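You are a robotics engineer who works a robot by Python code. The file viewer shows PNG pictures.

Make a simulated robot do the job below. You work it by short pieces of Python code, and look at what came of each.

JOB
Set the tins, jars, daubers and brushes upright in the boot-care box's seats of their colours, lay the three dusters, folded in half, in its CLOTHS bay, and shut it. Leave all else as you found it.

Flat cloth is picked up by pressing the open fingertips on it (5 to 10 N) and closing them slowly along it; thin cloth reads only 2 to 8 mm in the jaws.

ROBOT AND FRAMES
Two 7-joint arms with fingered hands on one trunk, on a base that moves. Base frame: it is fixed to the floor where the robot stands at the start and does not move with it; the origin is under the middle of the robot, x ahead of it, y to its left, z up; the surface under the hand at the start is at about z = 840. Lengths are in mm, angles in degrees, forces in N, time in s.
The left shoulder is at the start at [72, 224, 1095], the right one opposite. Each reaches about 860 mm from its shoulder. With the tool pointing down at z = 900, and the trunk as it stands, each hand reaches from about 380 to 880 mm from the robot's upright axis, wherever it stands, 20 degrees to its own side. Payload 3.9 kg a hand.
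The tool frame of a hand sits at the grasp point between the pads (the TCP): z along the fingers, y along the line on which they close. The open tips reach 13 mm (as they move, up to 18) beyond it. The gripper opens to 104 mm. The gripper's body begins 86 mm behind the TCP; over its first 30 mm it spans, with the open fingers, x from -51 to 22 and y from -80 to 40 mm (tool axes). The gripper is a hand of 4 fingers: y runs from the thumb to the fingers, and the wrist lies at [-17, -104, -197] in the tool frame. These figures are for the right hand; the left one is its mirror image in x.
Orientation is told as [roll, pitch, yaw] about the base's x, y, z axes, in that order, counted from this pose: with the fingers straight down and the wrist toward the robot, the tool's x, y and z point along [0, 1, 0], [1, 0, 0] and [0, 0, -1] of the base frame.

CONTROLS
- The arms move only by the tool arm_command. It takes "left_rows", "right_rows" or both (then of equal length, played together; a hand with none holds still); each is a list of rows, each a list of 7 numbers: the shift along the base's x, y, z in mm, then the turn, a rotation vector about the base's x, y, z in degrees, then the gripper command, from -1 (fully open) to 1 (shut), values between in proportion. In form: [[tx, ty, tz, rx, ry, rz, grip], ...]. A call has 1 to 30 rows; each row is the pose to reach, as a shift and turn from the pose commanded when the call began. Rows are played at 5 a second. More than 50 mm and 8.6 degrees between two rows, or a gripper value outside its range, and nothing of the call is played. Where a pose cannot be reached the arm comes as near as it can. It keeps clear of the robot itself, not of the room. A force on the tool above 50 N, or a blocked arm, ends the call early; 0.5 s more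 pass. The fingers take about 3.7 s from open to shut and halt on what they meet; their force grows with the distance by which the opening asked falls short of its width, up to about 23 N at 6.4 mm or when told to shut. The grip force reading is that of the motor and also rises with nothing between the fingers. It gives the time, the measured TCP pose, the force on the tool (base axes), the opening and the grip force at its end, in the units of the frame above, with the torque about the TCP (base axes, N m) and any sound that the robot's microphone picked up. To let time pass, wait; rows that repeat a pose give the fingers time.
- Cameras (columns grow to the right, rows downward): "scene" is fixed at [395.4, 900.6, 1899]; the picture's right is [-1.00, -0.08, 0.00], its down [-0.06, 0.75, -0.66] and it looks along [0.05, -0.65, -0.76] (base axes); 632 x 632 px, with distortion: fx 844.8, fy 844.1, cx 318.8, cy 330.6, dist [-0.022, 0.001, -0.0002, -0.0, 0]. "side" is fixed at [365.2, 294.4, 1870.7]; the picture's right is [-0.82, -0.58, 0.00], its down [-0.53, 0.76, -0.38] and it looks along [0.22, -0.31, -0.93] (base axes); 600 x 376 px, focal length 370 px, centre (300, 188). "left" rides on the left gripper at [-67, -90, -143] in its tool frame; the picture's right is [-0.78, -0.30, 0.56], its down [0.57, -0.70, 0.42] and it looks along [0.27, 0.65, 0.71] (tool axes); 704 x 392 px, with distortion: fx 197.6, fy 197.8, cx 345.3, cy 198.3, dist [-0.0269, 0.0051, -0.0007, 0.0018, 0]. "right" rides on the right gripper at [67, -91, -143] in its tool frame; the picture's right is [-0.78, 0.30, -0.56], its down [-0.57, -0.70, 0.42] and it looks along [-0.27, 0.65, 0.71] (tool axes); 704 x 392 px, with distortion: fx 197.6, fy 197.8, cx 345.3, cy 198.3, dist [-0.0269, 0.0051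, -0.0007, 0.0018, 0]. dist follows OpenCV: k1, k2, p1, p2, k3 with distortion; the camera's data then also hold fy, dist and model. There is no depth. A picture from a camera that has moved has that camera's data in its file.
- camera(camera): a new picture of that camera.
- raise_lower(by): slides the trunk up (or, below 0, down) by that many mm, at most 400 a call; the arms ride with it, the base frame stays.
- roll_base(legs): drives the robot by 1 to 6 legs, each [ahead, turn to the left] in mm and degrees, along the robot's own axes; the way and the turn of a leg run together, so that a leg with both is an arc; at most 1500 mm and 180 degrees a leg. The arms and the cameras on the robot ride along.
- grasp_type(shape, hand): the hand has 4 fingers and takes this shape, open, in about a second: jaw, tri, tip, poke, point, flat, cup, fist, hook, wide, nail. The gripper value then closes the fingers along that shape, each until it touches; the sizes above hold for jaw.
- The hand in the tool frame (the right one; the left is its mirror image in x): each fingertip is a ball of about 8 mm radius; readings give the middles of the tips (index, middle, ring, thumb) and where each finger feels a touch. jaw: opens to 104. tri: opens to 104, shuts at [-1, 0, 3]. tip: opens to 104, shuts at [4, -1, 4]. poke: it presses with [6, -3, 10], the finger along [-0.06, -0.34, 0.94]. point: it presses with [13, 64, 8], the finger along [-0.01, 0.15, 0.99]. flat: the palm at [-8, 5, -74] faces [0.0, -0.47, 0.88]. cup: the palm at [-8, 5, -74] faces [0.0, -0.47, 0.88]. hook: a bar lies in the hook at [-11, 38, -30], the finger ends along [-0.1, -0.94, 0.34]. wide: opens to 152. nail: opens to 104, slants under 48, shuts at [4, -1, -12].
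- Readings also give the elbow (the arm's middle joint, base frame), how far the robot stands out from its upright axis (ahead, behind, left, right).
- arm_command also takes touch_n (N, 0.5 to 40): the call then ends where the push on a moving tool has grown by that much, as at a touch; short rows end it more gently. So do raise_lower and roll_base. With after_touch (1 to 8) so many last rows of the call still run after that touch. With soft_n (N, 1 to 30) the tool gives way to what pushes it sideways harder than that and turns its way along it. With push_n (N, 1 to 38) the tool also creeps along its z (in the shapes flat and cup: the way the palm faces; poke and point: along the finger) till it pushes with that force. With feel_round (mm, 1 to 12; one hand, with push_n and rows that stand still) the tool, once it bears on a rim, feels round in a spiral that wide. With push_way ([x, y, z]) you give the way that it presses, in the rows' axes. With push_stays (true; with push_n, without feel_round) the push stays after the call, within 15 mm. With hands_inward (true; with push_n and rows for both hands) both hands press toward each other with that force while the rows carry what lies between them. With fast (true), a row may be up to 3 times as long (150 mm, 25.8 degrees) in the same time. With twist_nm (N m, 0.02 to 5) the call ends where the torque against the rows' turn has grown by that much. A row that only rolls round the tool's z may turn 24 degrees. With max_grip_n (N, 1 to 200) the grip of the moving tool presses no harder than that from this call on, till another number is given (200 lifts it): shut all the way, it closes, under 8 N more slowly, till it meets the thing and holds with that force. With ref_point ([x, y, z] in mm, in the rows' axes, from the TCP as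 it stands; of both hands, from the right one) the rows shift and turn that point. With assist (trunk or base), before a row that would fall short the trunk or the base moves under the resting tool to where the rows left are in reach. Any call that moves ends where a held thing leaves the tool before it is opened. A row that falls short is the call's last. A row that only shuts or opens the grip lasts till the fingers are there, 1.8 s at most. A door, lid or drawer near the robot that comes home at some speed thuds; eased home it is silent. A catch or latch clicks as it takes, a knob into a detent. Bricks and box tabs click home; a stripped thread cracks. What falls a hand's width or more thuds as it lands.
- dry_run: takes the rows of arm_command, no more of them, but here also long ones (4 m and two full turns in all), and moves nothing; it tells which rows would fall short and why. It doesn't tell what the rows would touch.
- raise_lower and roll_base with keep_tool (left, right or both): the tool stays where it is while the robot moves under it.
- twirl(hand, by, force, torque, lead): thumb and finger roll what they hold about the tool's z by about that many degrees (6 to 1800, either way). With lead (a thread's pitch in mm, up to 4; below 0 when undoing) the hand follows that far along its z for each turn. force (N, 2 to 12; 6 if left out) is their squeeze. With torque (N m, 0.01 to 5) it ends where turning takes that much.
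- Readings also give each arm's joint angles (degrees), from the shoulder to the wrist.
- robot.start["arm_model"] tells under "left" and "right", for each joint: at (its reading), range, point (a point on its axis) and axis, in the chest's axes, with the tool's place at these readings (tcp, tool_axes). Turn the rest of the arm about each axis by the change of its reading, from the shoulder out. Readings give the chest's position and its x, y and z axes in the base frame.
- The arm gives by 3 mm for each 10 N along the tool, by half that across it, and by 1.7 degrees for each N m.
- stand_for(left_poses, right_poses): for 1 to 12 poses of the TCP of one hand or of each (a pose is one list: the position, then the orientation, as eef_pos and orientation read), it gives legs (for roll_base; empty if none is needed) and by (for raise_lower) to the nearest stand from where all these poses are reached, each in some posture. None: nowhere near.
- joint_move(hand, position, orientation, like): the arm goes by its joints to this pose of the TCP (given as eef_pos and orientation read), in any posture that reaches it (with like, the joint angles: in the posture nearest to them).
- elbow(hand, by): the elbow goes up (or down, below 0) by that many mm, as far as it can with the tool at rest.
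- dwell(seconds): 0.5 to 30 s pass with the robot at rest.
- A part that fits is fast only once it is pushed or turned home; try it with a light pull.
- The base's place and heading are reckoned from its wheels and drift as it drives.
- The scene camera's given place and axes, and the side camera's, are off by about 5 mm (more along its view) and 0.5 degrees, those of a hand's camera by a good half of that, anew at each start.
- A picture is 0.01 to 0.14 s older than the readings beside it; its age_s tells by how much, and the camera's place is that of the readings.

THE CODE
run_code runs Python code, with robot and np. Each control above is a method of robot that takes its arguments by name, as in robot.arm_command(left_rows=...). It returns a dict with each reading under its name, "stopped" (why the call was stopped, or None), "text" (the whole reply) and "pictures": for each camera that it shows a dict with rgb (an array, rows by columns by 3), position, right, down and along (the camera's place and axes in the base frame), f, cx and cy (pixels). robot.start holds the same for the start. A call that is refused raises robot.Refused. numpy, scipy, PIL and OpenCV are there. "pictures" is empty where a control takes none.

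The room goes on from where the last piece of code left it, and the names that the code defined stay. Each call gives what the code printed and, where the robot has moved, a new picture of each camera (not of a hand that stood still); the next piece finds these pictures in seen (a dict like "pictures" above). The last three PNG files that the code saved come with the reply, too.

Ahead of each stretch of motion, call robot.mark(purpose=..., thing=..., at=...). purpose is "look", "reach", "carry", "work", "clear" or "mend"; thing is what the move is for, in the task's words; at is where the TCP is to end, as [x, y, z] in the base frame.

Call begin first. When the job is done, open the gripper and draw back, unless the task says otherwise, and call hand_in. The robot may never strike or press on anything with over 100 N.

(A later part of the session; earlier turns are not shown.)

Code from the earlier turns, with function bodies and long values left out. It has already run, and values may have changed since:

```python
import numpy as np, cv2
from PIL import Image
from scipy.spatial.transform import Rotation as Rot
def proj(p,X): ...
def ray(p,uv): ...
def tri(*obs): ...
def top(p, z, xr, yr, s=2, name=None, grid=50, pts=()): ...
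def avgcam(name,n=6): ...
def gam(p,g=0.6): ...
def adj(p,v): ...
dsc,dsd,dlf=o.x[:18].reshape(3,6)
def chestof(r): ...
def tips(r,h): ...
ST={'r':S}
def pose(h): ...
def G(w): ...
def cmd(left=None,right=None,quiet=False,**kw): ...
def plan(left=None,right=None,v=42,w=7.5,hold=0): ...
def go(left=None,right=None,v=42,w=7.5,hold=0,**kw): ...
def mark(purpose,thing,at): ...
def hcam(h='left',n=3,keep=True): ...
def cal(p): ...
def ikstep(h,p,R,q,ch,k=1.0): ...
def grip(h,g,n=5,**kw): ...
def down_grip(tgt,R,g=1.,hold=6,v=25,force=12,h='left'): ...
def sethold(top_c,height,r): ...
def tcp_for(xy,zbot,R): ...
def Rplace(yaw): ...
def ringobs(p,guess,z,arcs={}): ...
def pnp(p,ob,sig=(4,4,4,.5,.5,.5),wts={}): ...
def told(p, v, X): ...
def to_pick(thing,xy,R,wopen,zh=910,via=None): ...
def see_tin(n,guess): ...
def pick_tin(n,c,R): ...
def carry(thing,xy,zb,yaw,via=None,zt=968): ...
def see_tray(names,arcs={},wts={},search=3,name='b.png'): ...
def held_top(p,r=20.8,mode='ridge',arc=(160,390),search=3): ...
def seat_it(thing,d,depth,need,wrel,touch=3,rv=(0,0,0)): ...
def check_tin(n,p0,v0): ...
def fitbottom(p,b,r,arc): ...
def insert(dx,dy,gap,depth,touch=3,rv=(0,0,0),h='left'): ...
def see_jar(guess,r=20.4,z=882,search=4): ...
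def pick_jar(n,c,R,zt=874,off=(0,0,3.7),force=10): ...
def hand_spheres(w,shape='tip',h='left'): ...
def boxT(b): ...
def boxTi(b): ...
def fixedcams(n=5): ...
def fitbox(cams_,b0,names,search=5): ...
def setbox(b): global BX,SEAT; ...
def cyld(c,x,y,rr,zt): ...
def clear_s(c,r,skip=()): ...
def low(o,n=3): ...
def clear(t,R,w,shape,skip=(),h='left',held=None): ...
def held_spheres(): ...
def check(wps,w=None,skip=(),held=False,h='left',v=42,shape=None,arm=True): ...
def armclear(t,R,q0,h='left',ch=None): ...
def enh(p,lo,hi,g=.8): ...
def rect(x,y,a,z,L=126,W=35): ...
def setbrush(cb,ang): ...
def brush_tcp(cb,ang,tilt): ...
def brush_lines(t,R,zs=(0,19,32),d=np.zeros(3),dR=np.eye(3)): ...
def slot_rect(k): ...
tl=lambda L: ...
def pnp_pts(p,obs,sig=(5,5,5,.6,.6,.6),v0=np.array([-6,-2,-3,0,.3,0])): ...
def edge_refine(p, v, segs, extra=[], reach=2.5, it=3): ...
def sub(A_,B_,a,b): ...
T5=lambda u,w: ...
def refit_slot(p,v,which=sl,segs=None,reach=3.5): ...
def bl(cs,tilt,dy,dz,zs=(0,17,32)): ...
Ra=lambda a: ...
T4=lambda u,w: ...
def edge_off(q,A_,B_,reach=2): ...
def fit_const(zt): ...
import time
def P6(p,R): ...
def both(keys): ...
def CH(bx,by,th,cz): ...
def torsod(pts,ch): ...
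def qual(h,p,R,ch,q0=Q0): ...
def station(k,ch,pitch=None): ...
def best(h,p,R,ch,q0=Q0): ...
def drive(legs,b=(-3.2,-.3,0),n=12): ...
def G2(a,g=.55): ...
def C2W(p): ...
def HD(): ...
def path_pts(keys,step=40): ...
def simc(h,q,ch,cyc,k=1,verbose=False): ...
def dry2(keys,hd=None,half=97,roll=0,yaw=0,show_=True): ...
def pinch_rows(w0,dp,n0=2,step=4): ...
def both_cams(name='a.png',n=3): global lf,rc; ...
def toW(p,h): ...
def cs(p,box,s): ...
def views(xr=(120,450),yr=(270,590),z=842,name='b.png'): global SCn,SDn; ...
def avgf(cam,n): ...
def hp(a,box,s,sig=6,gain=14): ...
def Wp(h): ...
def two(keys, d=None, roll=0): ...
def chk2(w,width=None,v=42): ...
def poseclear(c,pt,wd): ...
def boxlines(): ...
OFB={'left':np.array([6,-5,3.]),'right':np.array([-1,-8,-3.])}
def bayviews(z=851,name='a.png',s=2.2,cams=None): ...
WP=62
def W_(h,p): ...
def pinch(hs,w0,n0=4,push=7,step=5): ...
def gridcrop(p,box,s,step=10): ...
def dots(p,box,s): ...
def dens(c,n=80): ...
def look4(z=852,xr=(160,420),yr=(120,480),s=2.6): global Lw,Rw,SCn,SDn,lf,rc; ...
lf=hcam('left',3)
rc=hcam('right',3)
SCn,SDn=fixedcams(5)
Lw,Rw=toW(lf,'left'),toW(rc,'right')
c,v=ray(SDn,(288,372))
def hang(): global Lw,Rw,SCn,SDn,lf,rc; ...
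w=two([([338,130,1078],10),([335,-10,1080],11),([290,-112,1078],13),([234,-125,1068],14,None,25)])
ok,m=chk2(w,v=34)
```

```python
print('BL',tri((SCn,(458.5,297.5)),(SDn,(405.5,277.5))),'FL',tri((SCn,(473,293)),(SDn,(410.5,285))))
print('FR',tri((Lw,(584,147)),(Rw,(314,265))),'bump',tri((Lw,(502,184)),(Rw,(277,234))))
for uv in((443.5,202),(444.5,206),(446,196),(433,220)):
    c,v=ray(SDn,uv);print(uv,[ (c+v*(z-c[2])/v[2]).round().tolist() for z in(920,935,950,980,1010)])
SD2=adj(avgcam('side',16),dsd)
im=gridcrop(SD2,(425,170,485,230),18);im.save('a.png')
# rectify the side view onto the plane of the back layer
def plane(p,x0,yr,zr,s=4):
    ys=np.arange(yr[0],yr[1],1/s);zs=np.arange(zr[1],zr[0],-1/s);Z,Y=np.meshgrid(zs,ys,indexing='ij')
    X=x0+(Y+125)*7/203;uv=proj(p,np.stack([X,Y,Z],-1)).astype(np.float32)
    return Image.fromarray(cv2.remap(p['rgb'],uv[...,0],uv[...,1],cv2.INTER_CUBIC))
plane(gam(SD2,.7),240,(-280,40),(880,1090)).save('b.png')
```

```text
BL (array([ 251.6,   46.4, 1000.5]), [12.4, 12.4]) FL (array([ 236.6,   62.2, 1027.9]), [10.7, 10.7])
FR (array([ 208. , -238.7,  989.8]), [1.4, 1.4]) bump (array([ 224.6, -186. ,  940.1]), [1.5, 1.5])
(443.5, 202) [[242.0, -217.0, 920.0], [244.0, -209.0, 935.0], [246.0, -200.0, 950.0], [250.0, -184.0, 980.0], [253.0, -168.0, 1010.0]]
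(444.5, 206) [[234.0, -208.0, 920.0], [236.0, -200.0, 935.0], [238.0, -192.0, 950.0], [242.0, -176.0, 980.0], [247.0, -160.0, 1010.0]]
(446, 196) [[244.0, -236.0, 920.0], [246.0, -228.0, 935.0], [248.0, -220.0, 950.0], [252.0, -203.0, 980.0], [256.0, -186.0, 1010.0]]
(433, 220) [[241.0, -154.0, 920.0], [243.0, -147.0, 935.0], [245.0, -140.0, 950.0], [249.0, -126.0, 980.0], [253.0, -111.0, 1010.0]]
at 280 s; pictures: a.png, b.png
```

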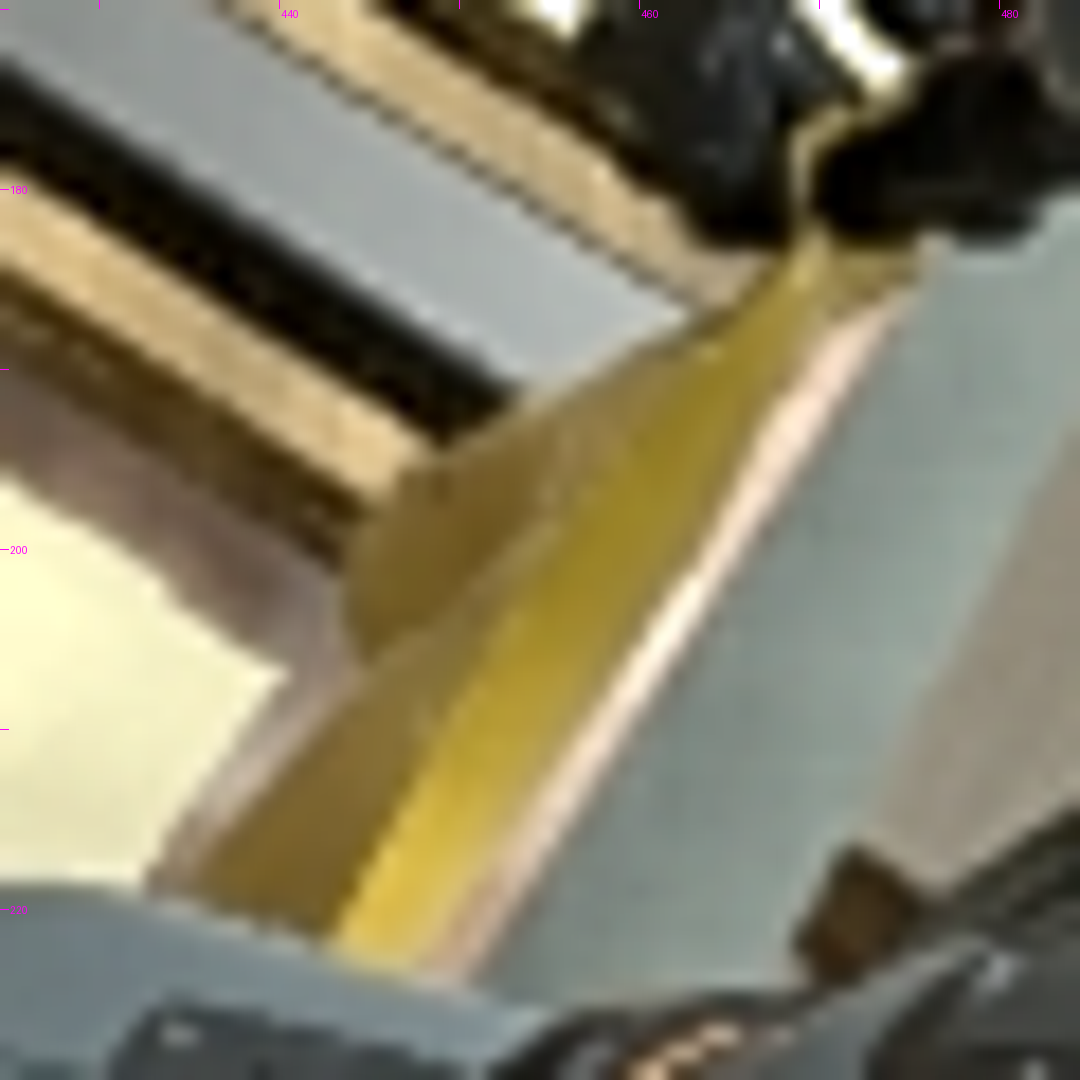

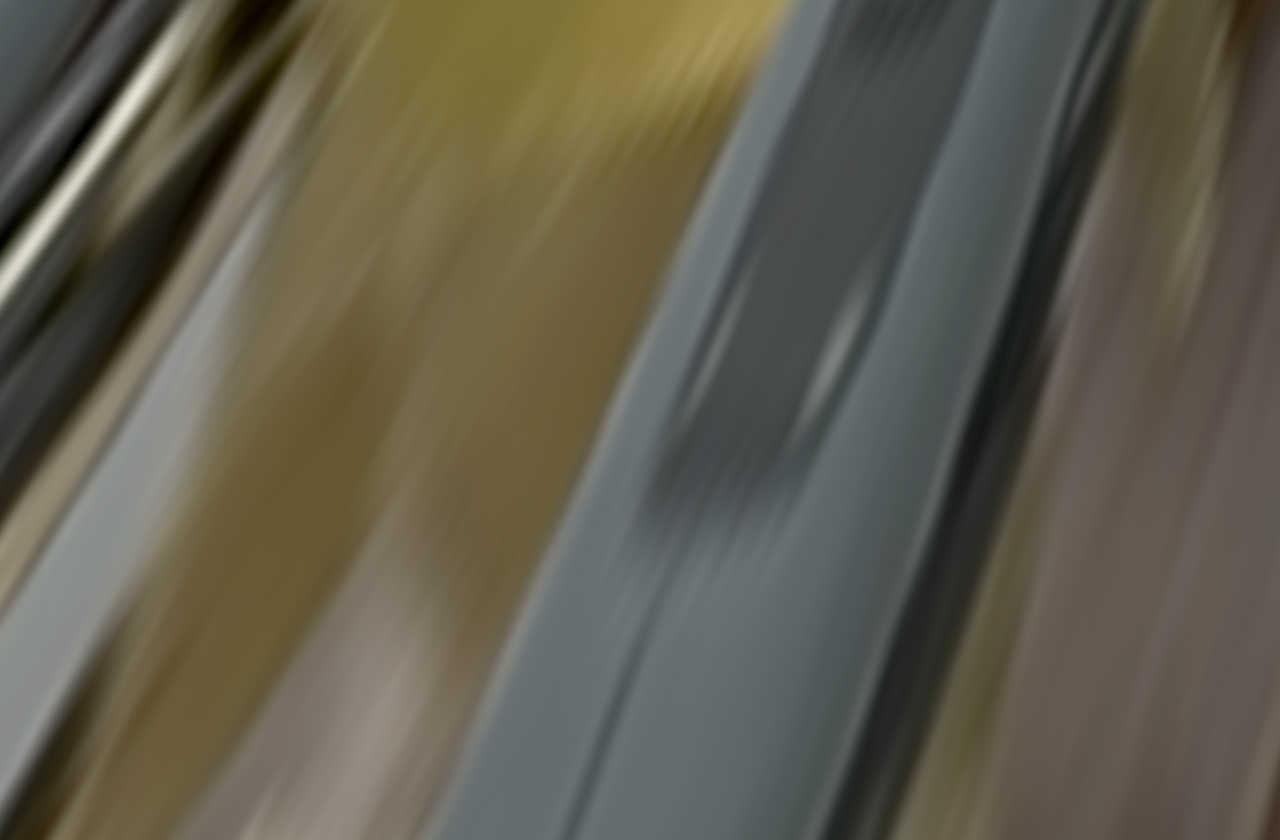

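```python
print('BL',tri((SCn,(458.5,297.5)),(SDn,(405.5,257))),'FL',tri((SCn,(473,293)),(SDn,(410.5,265))))
DH=np.array([7,204.,0])
lay=[([229,-125,1030],14,None,16),([210,-124,1007],16,None,12),([209,-124,992],16,None,10),([224,-124,968],14,None,12),([255,-125,941],10,None,15),([290,-125,917],5,None,15),([322,-126,899],0,None,13),([343,-126,890],-3,None,9)]
w=two(lay);ok,m=chk2(w)
print(poseclear([341,-126,894],-3,20))
if ok and m>3:
    mark('carry','yellow duster',w['left'][-1][0])
    r=go(**w)
    both_cams('b.png');SCn,SDn=fixedcams(4);bayviews(z=855,cams=(toW(lf,'left'),toW(rc,'right'),SDn,SCn))
```

```text
BL (array([253.8, -20. , 928.8]), [0.1, 0.1]) FL (array([237.4,   1.8, 963.4]), [0.9, 0.9])
22 rows {'left': {'tray': (12.6, 21), 'leftw': (13.3, 21), 't4': (22.8, 21), 't3': (37.6, 21)}, 'right': {'tray2': (4.3, 21), 'tray': (11.4, 21), 'gd': (12.0, 21), 't1': (22.4, 21)}} every row is in reach
{'left': {'tray': 10.9, 'leftw': 15.5, 't4': 19.3}, 'right': {'tray2': 8.8, 'tray': 10.3, 'gd': 12.8}}
left t 284.6 pos [352.1, -28.6, 892.2] ori [0.0, -2.8, -0.4] F [-0.2, 0.0, -0.1] T [-0.02, -0.02, 0.01] w 6.6 gf 19.7 elb [166.1, 308.9, 1209.9]
right t 284.6 pos [338.8, -236.4, 887.8] ori [-0.1, -3.1, 0.2] F [-0.2, -0.4, 0.6] T [0.05, 0.04, 0.04] w 3.2 gf 20.2 elb [-117.1, -178.9, 1043.0]
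at 285 s; pictures: scene, right, left, side, b.png, a.png
```

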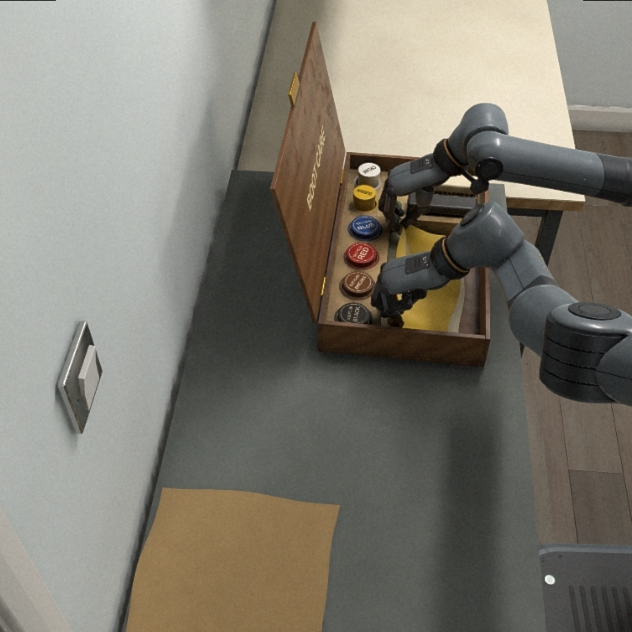

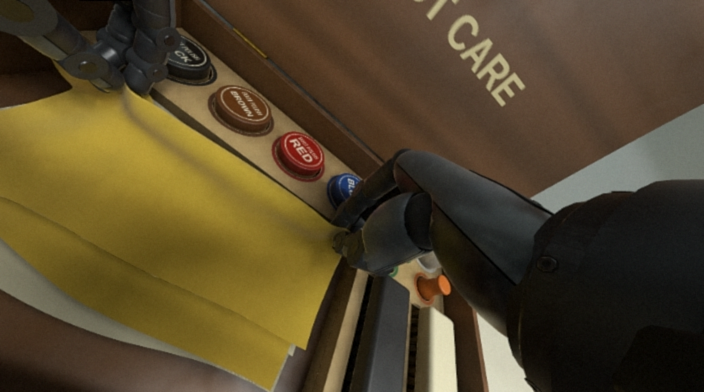

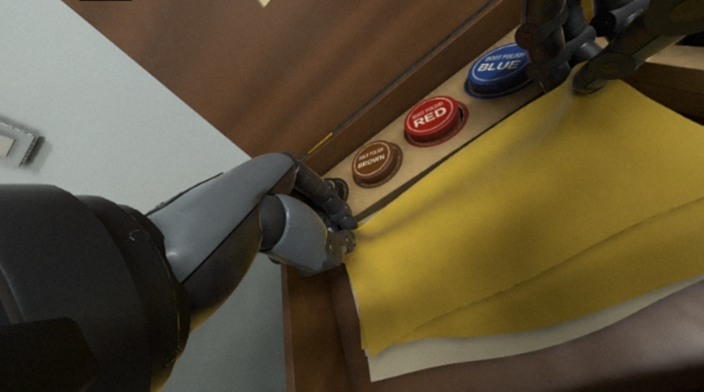

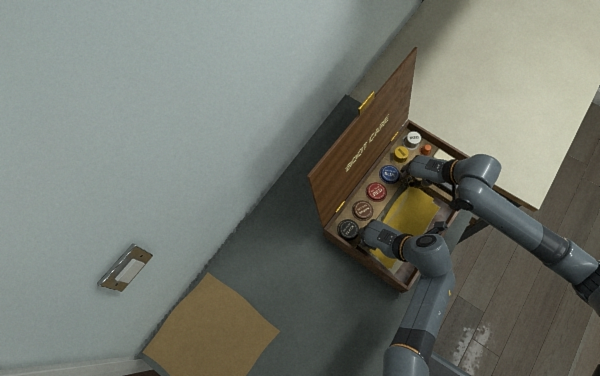

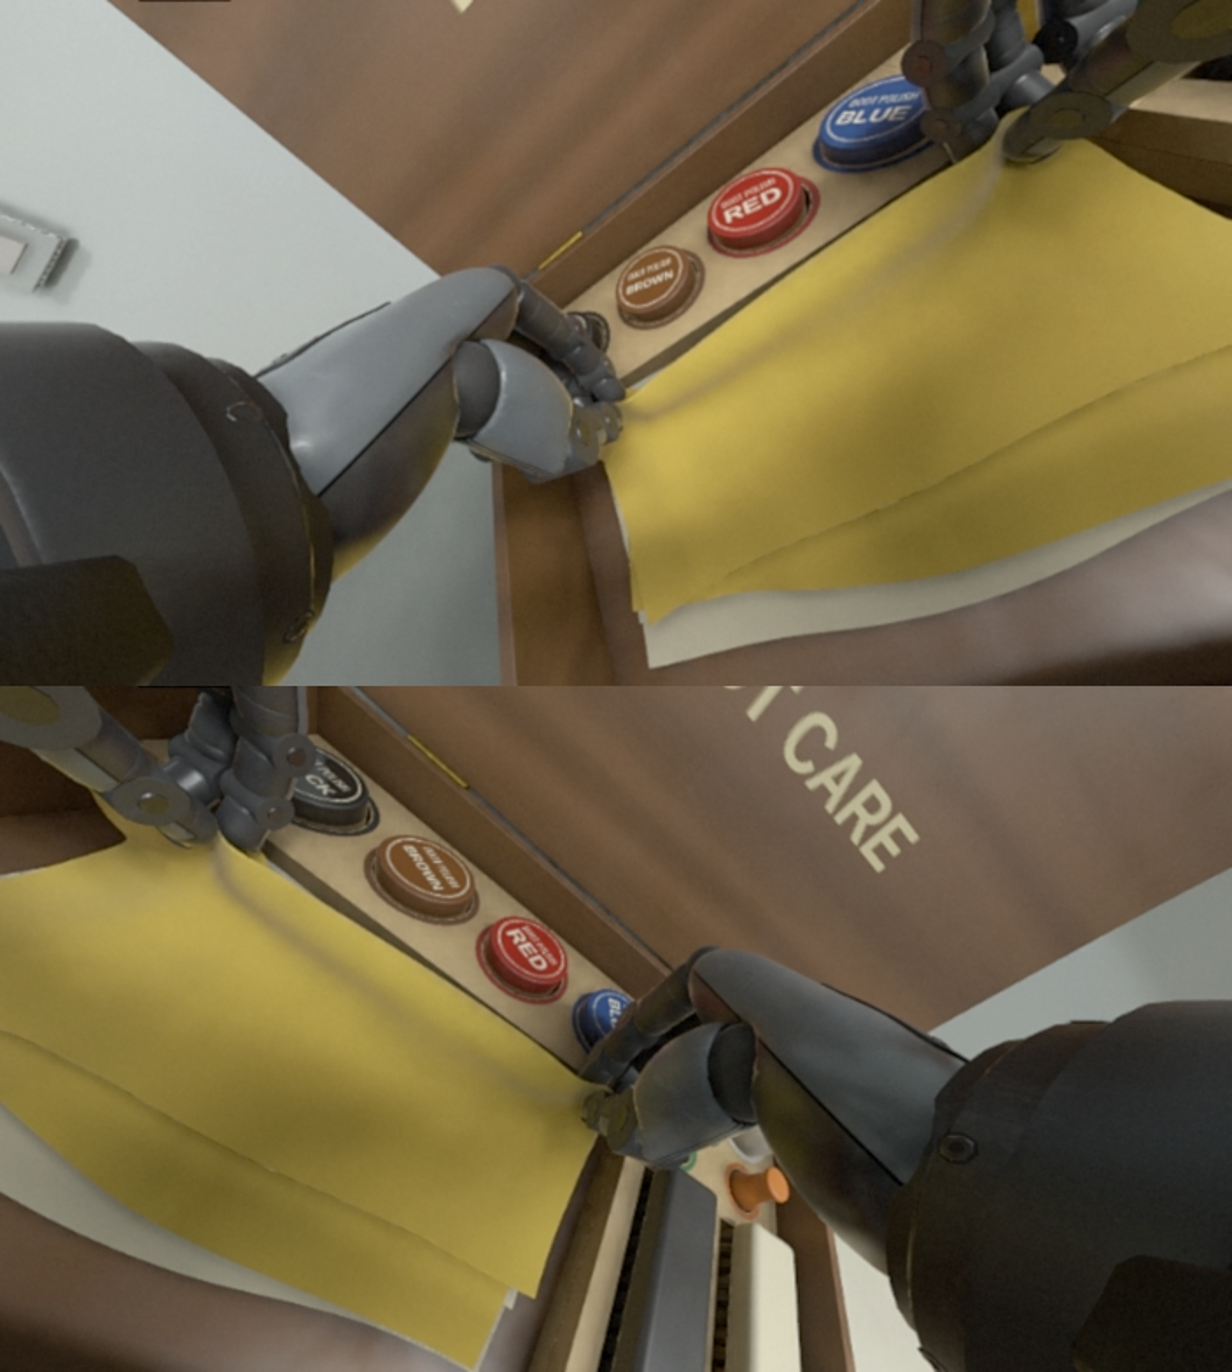

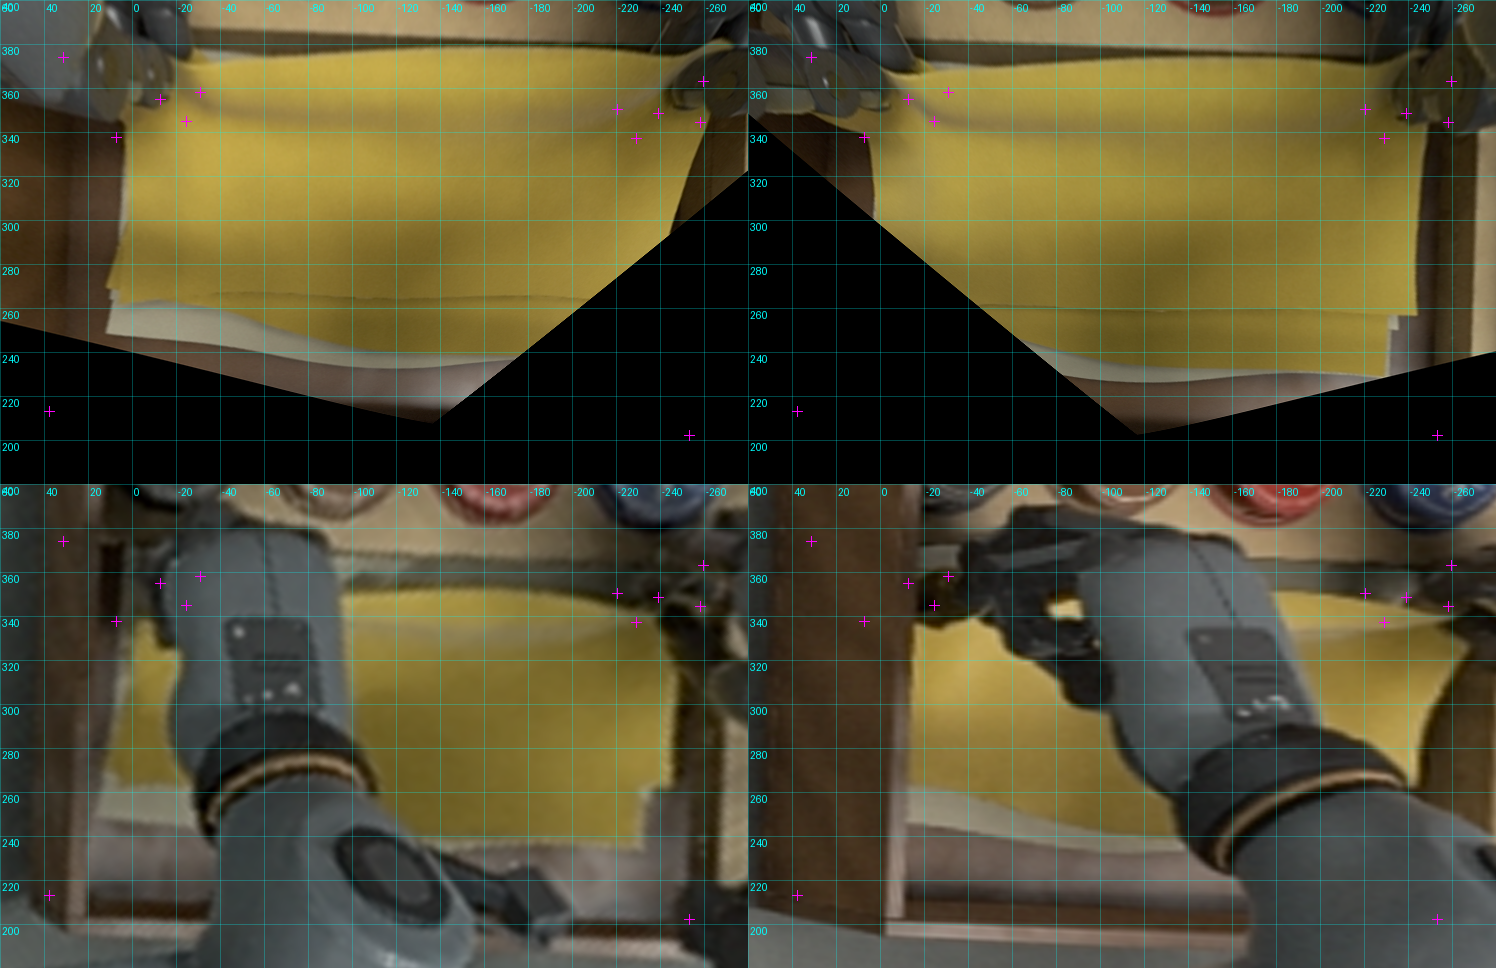

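```python
mark('clear','yellow duster',pose('left')[0]+[-10,20,85])
def relrows(dx,dz):
    return [[dx/2,0,dz/2,0,0,0,1.],[dx,0,dz,0,0,0,1.],[dx-1,0,dz+1,0,0,0,G(20)],[dx-2,0,dz+2,0,0,0,G(20)],[dx-2,0,dz+5,0,0,0,G(22)],[dx-2,0,dz+9,0,0,0,G(24)],[-6,0,10,0,0,0,G(28)],[-6,0,24,0,0,0,G(32)],[-7,0,44,0,1,0,G(37)],[-9,6,66,0,2,0,G(42)],[-12,18,84,0,3,0,G(46)]]
r=cmd(left=relrows(-7,-10),right=relrows(-4,-1))
both_cams('b.png');SCn,SDn=fixedcams(4);bayviews(z=856,cams=(toW(lf,'left'),toW(rc,'right'),SDn,SCn))
```

```text
left t 287.4 pos [340.2, -11.1, 976.5] ori [0.1, 0.2, -0.3] F [0.0, 0.0, -0.1] T [-0.01, -0.01, 0.0] w 43.4 gf 0.1 elb [192.1, 346.1, 1256.9]
right t 287.4 pos [326.2, -218.5, 970.7] ori [0.0, -0.2, 0.0] F [-0.3, -0.7, 0.7] T [0.09, 0.04, 0.05] w 44.0 gf 0.0 elb [-111.9, -200.9, 1061.0]
at 287 s; pictures: scene, right, left, side, b.png, a.png
```

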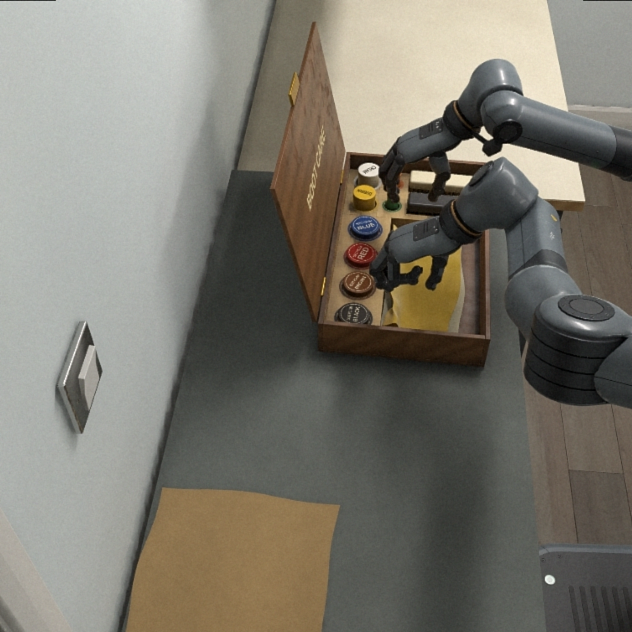

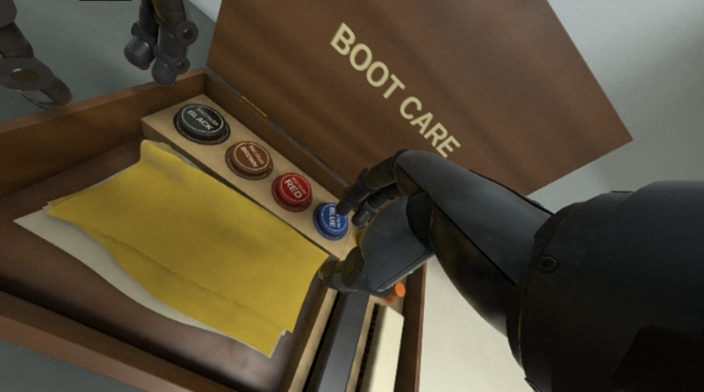

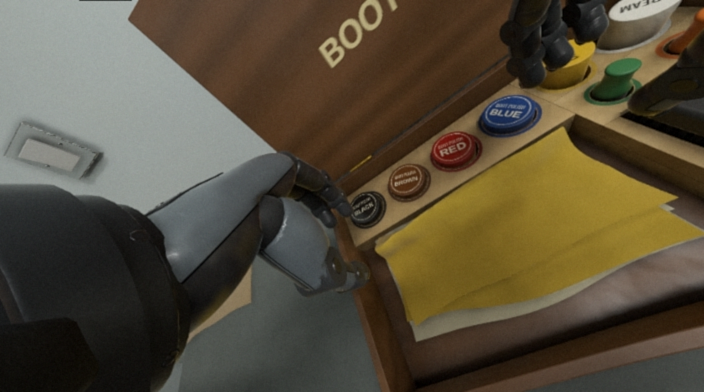

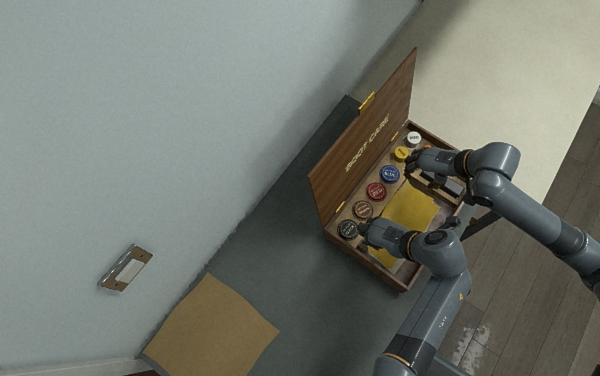

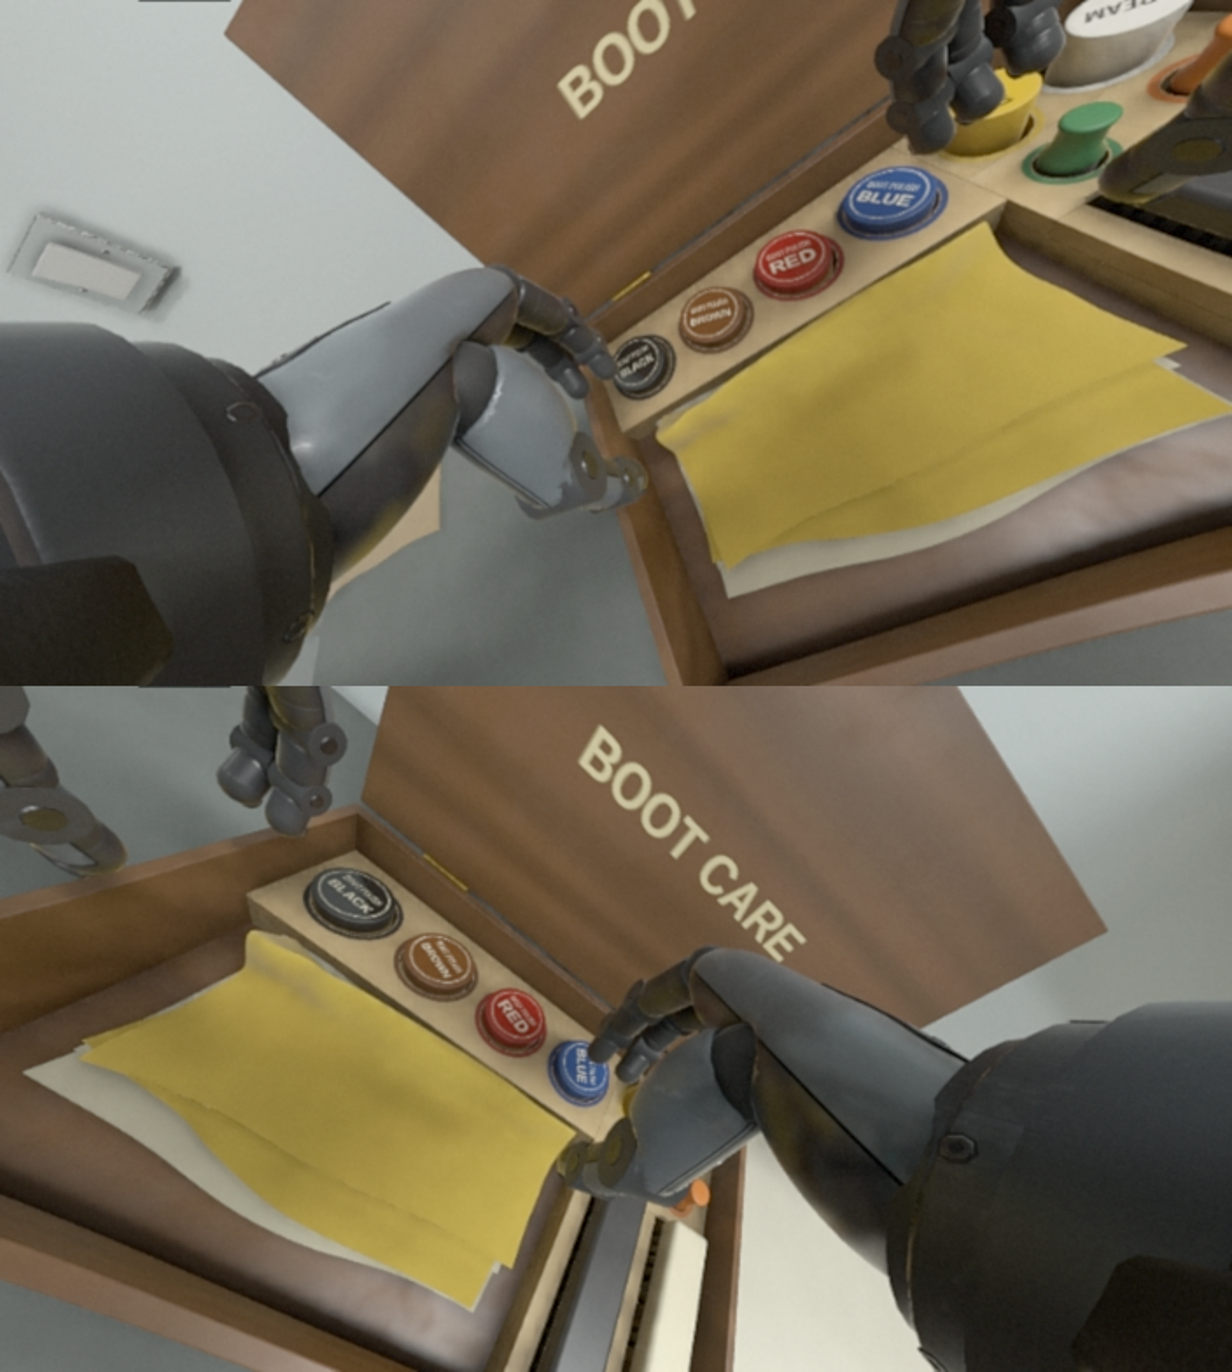

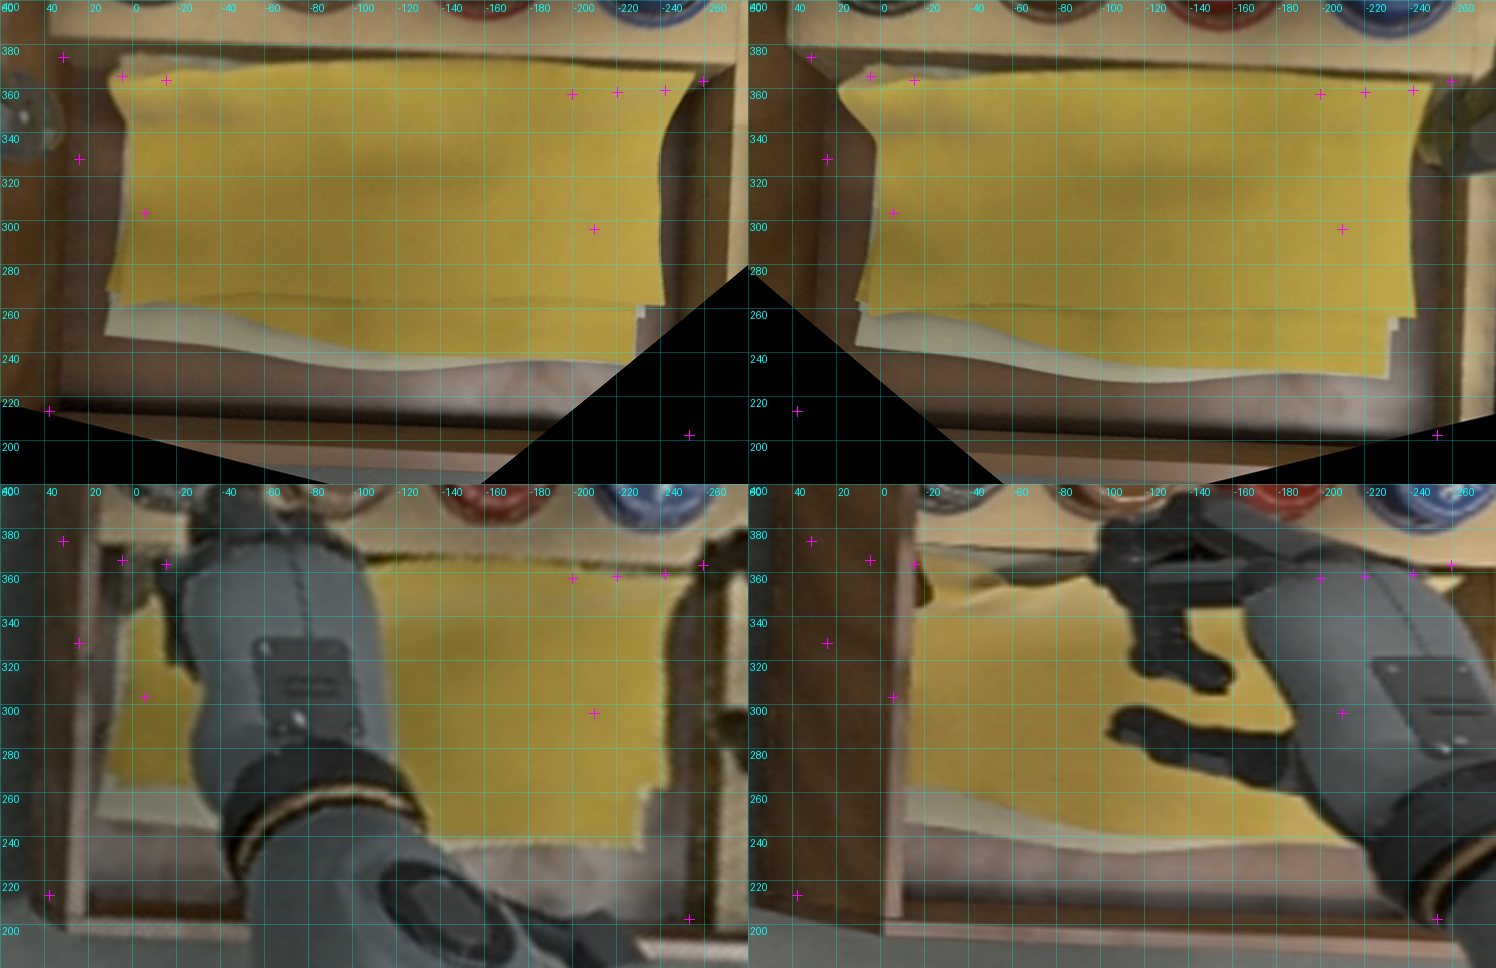

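```python
OF={'left':np.array([9,-3,3.]),'right':np.array([0,-10,-3.])};DH=np.array([3,185.,0])
w=two([([345,0,985],3,G(50)),([385,190,980],3,G(56)),([500,385,935],0,G(WP)),([545,427,895],-1.4,G(WP),28),([546,428,860],-1.4,G(WP),14)])
ok,m=chk2(w)
o=plan(w['left'],w['right']);print(robot.dry_run(**{h+'_rows':x.round(3).tolist() for h,x in o.items()})['text'])
for h in OF:
    q=ST['r'][h+'_joint angles'];ch=chestof(ST['r']);p0,R0_=pose(h)
    for i,row in enumerate(o[h]):
        q,e,pts=ikstep(h,p0+row[:3],Rot.from_rotvec(row[3:6],degrees=True).as_matrix()@R0_,q,ch,1)
        if i%4==0 or i==len(o[h])-1:print(h,i,q.round(),round(e,1),'elb',pts[3].round(),'wr',pts[5].round())
```

```text
21 rows {'left': {'table': (7.5, 20), 'leftw': (53.6, 1), 't4': (79.5, 0), 'wall': (87.0, 20)}, 'right': {'table': (7.5, 20), 'lid': (50.3, 8), 'leftw': (56.3, 7), 'back': (70.6, 8)}} every row is in reach
every row is in reach
left fingertips at the last pose, as now bent (base frame): [[586.0, 508.0, 860.0], [587.0, 529.0, 860.0], [548.0, 548.0, 917.0], [524.0, 518.0, 860.0]]
right fingertips at the last pose, as now bent (base frame): [[575.0, 336.0, 854.0], [576.0, 315.0, 854.0], [576.0, 294.0, 858.0], [513.0, 326.0, 854.0]]
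left 0 [ 91.   2. -93.  83.  51. -77. 107.] 0.0 elb [ 195.  353. 1259.] wr [ 239.   14. 1175.]
left 4 [ 87.  29. -94. 107.  49. -74. 104.] 0.0 elb [ 206.  491. 1278.] wr [ 272.  157. 1188.]
left 8 [ 82.  54. -96. 116.  44. -63.  94.] 0.0 elb [ 159.  607. 1290.] wr [ 310.  309. 1181.]
left 12 [ 76.  63. -98. 102.  45. -44.  79.] 0.0 elb [ 127.  646. 1282.] wr [ 380.  442. 1147.]
left 16 [ 72.  56. -99.  78.  52. -29.  65.] 0.0 elb [ 141.  628. 1250.] wr [ 441.  527. 1096.]
left 20 [ 67.  51. -99.  69.  52. -26.  64.] 0.0 elb [ 147.  614. 1221.] wr [ 447.  534. 1057.]
right 0 [-13.  42.  16. 122.  42. -74.  10.] 0.0 elb [-110. -201. 1060.] wr [ 223. -226. 1168.]
right 4 [ -1.  41.  -6. 128.  27. -85.  30.] 0.0 elb [ -47. -184. 1046.] wr [ 258.  -80. 1183.]
right 8 [ 18.  31. -30. 119.  13. -91.  46.] 0.0 elb [  44. -121. 1033.] wr [ 294.   76. 1176.]
right 12 [ 37.  15. -43.  90.   8. -83.  55.] 0.0 elb [ 123.  -23. 1055.] wr [ 365.  212. 1143.]
right 16 [ 54.  -1. -49.  49.   9. -64.  61.] 0.0 elb [ 161.   77. 1108.] wr [ 428.  301. 1091.]
right 20 [ 58.  -6. -53.  33.  11. -53.  64.] 0.0 elb [ 159.  109. 1122.] wr [ 435.  309. 1051.]
at 287 s; pictures: scene, side
```

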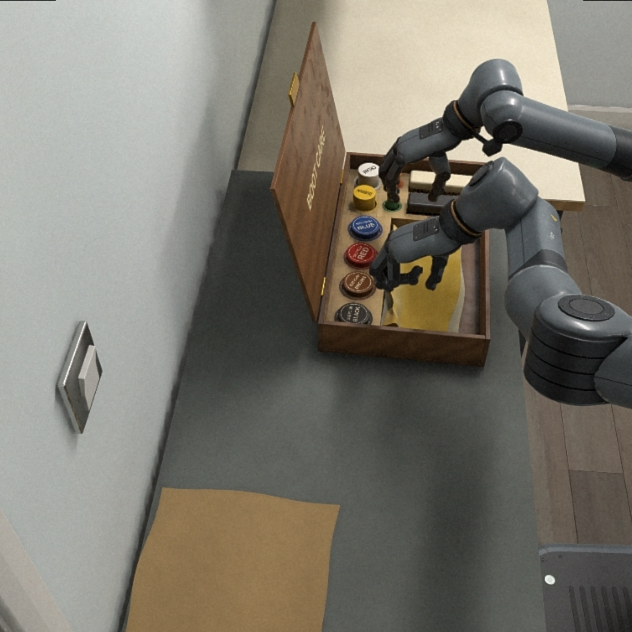

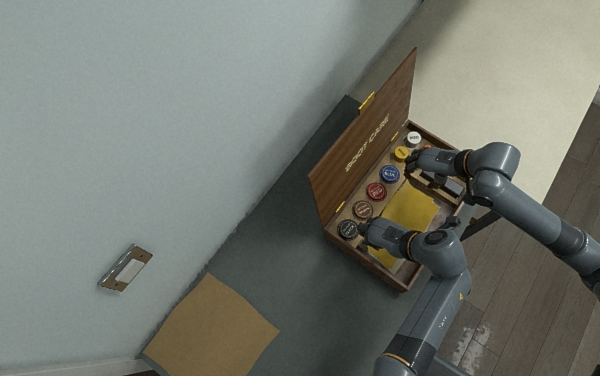

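```python
w=two([([345,0,985],3,G(50)),([385,190,980],3,G(56)),([500,385,935],0,G(WP)),([545,427,895],-1.4,G(WP),28),([546,428,863],-1.4,G(WP),14)])
mark('reach','tan duster',w['left'][-1][0])
r=go(**w);print(r['right_joint angles'],r['chest position'])
def views(xr=(120,450),yr=(270,590),z=842,name='b.png',s=1.9):
    global SCn,SDn
    SCn,SDn=fixedcams(4);tp=[t_[:2] for h in OF for t_ in tips(ST['r'],h)-OF[h]]
    A=[np.array(top(gam(p,.8),z,xr,yr,s=s,pts=tp)) for p in(toW(lf,'left'),toW(rc,'right'),SCn,SDn)]
    Image.fromarray(np.vstack([np.hstack(A[:2]),np.hstack(A[2:])])).save(name)
both_cams();views(xr=(390,700),s=2.4)
```

```text
left t 291.9 pos [556.2, 517.8, 866.5] ori [-0.2, -1.3, -0.1] F [-0.1, 0.5, 0.0] T [-0.08, -0.02, -0.03] w 62.0 gf 0.1 elb [150.0, 612.8, 1233.0]
right t 291.9 pos [544.9, 326.4, 861.2] ori [0.2, -1.2, 0.3] F [-0.1, -0.6, 0.8] T [0.08, 0.06, 0.05] w 61.2 gf 0.1 elb [169.0, 94.9, 1128.9]
[60.6, -1.7, -63.4, 37.4, 19.9, -53.8, 67.7] [-161.6, 222.0, 1267.3]
at 292 s; pictures: scene, right, left, side, a.png, b.png
```

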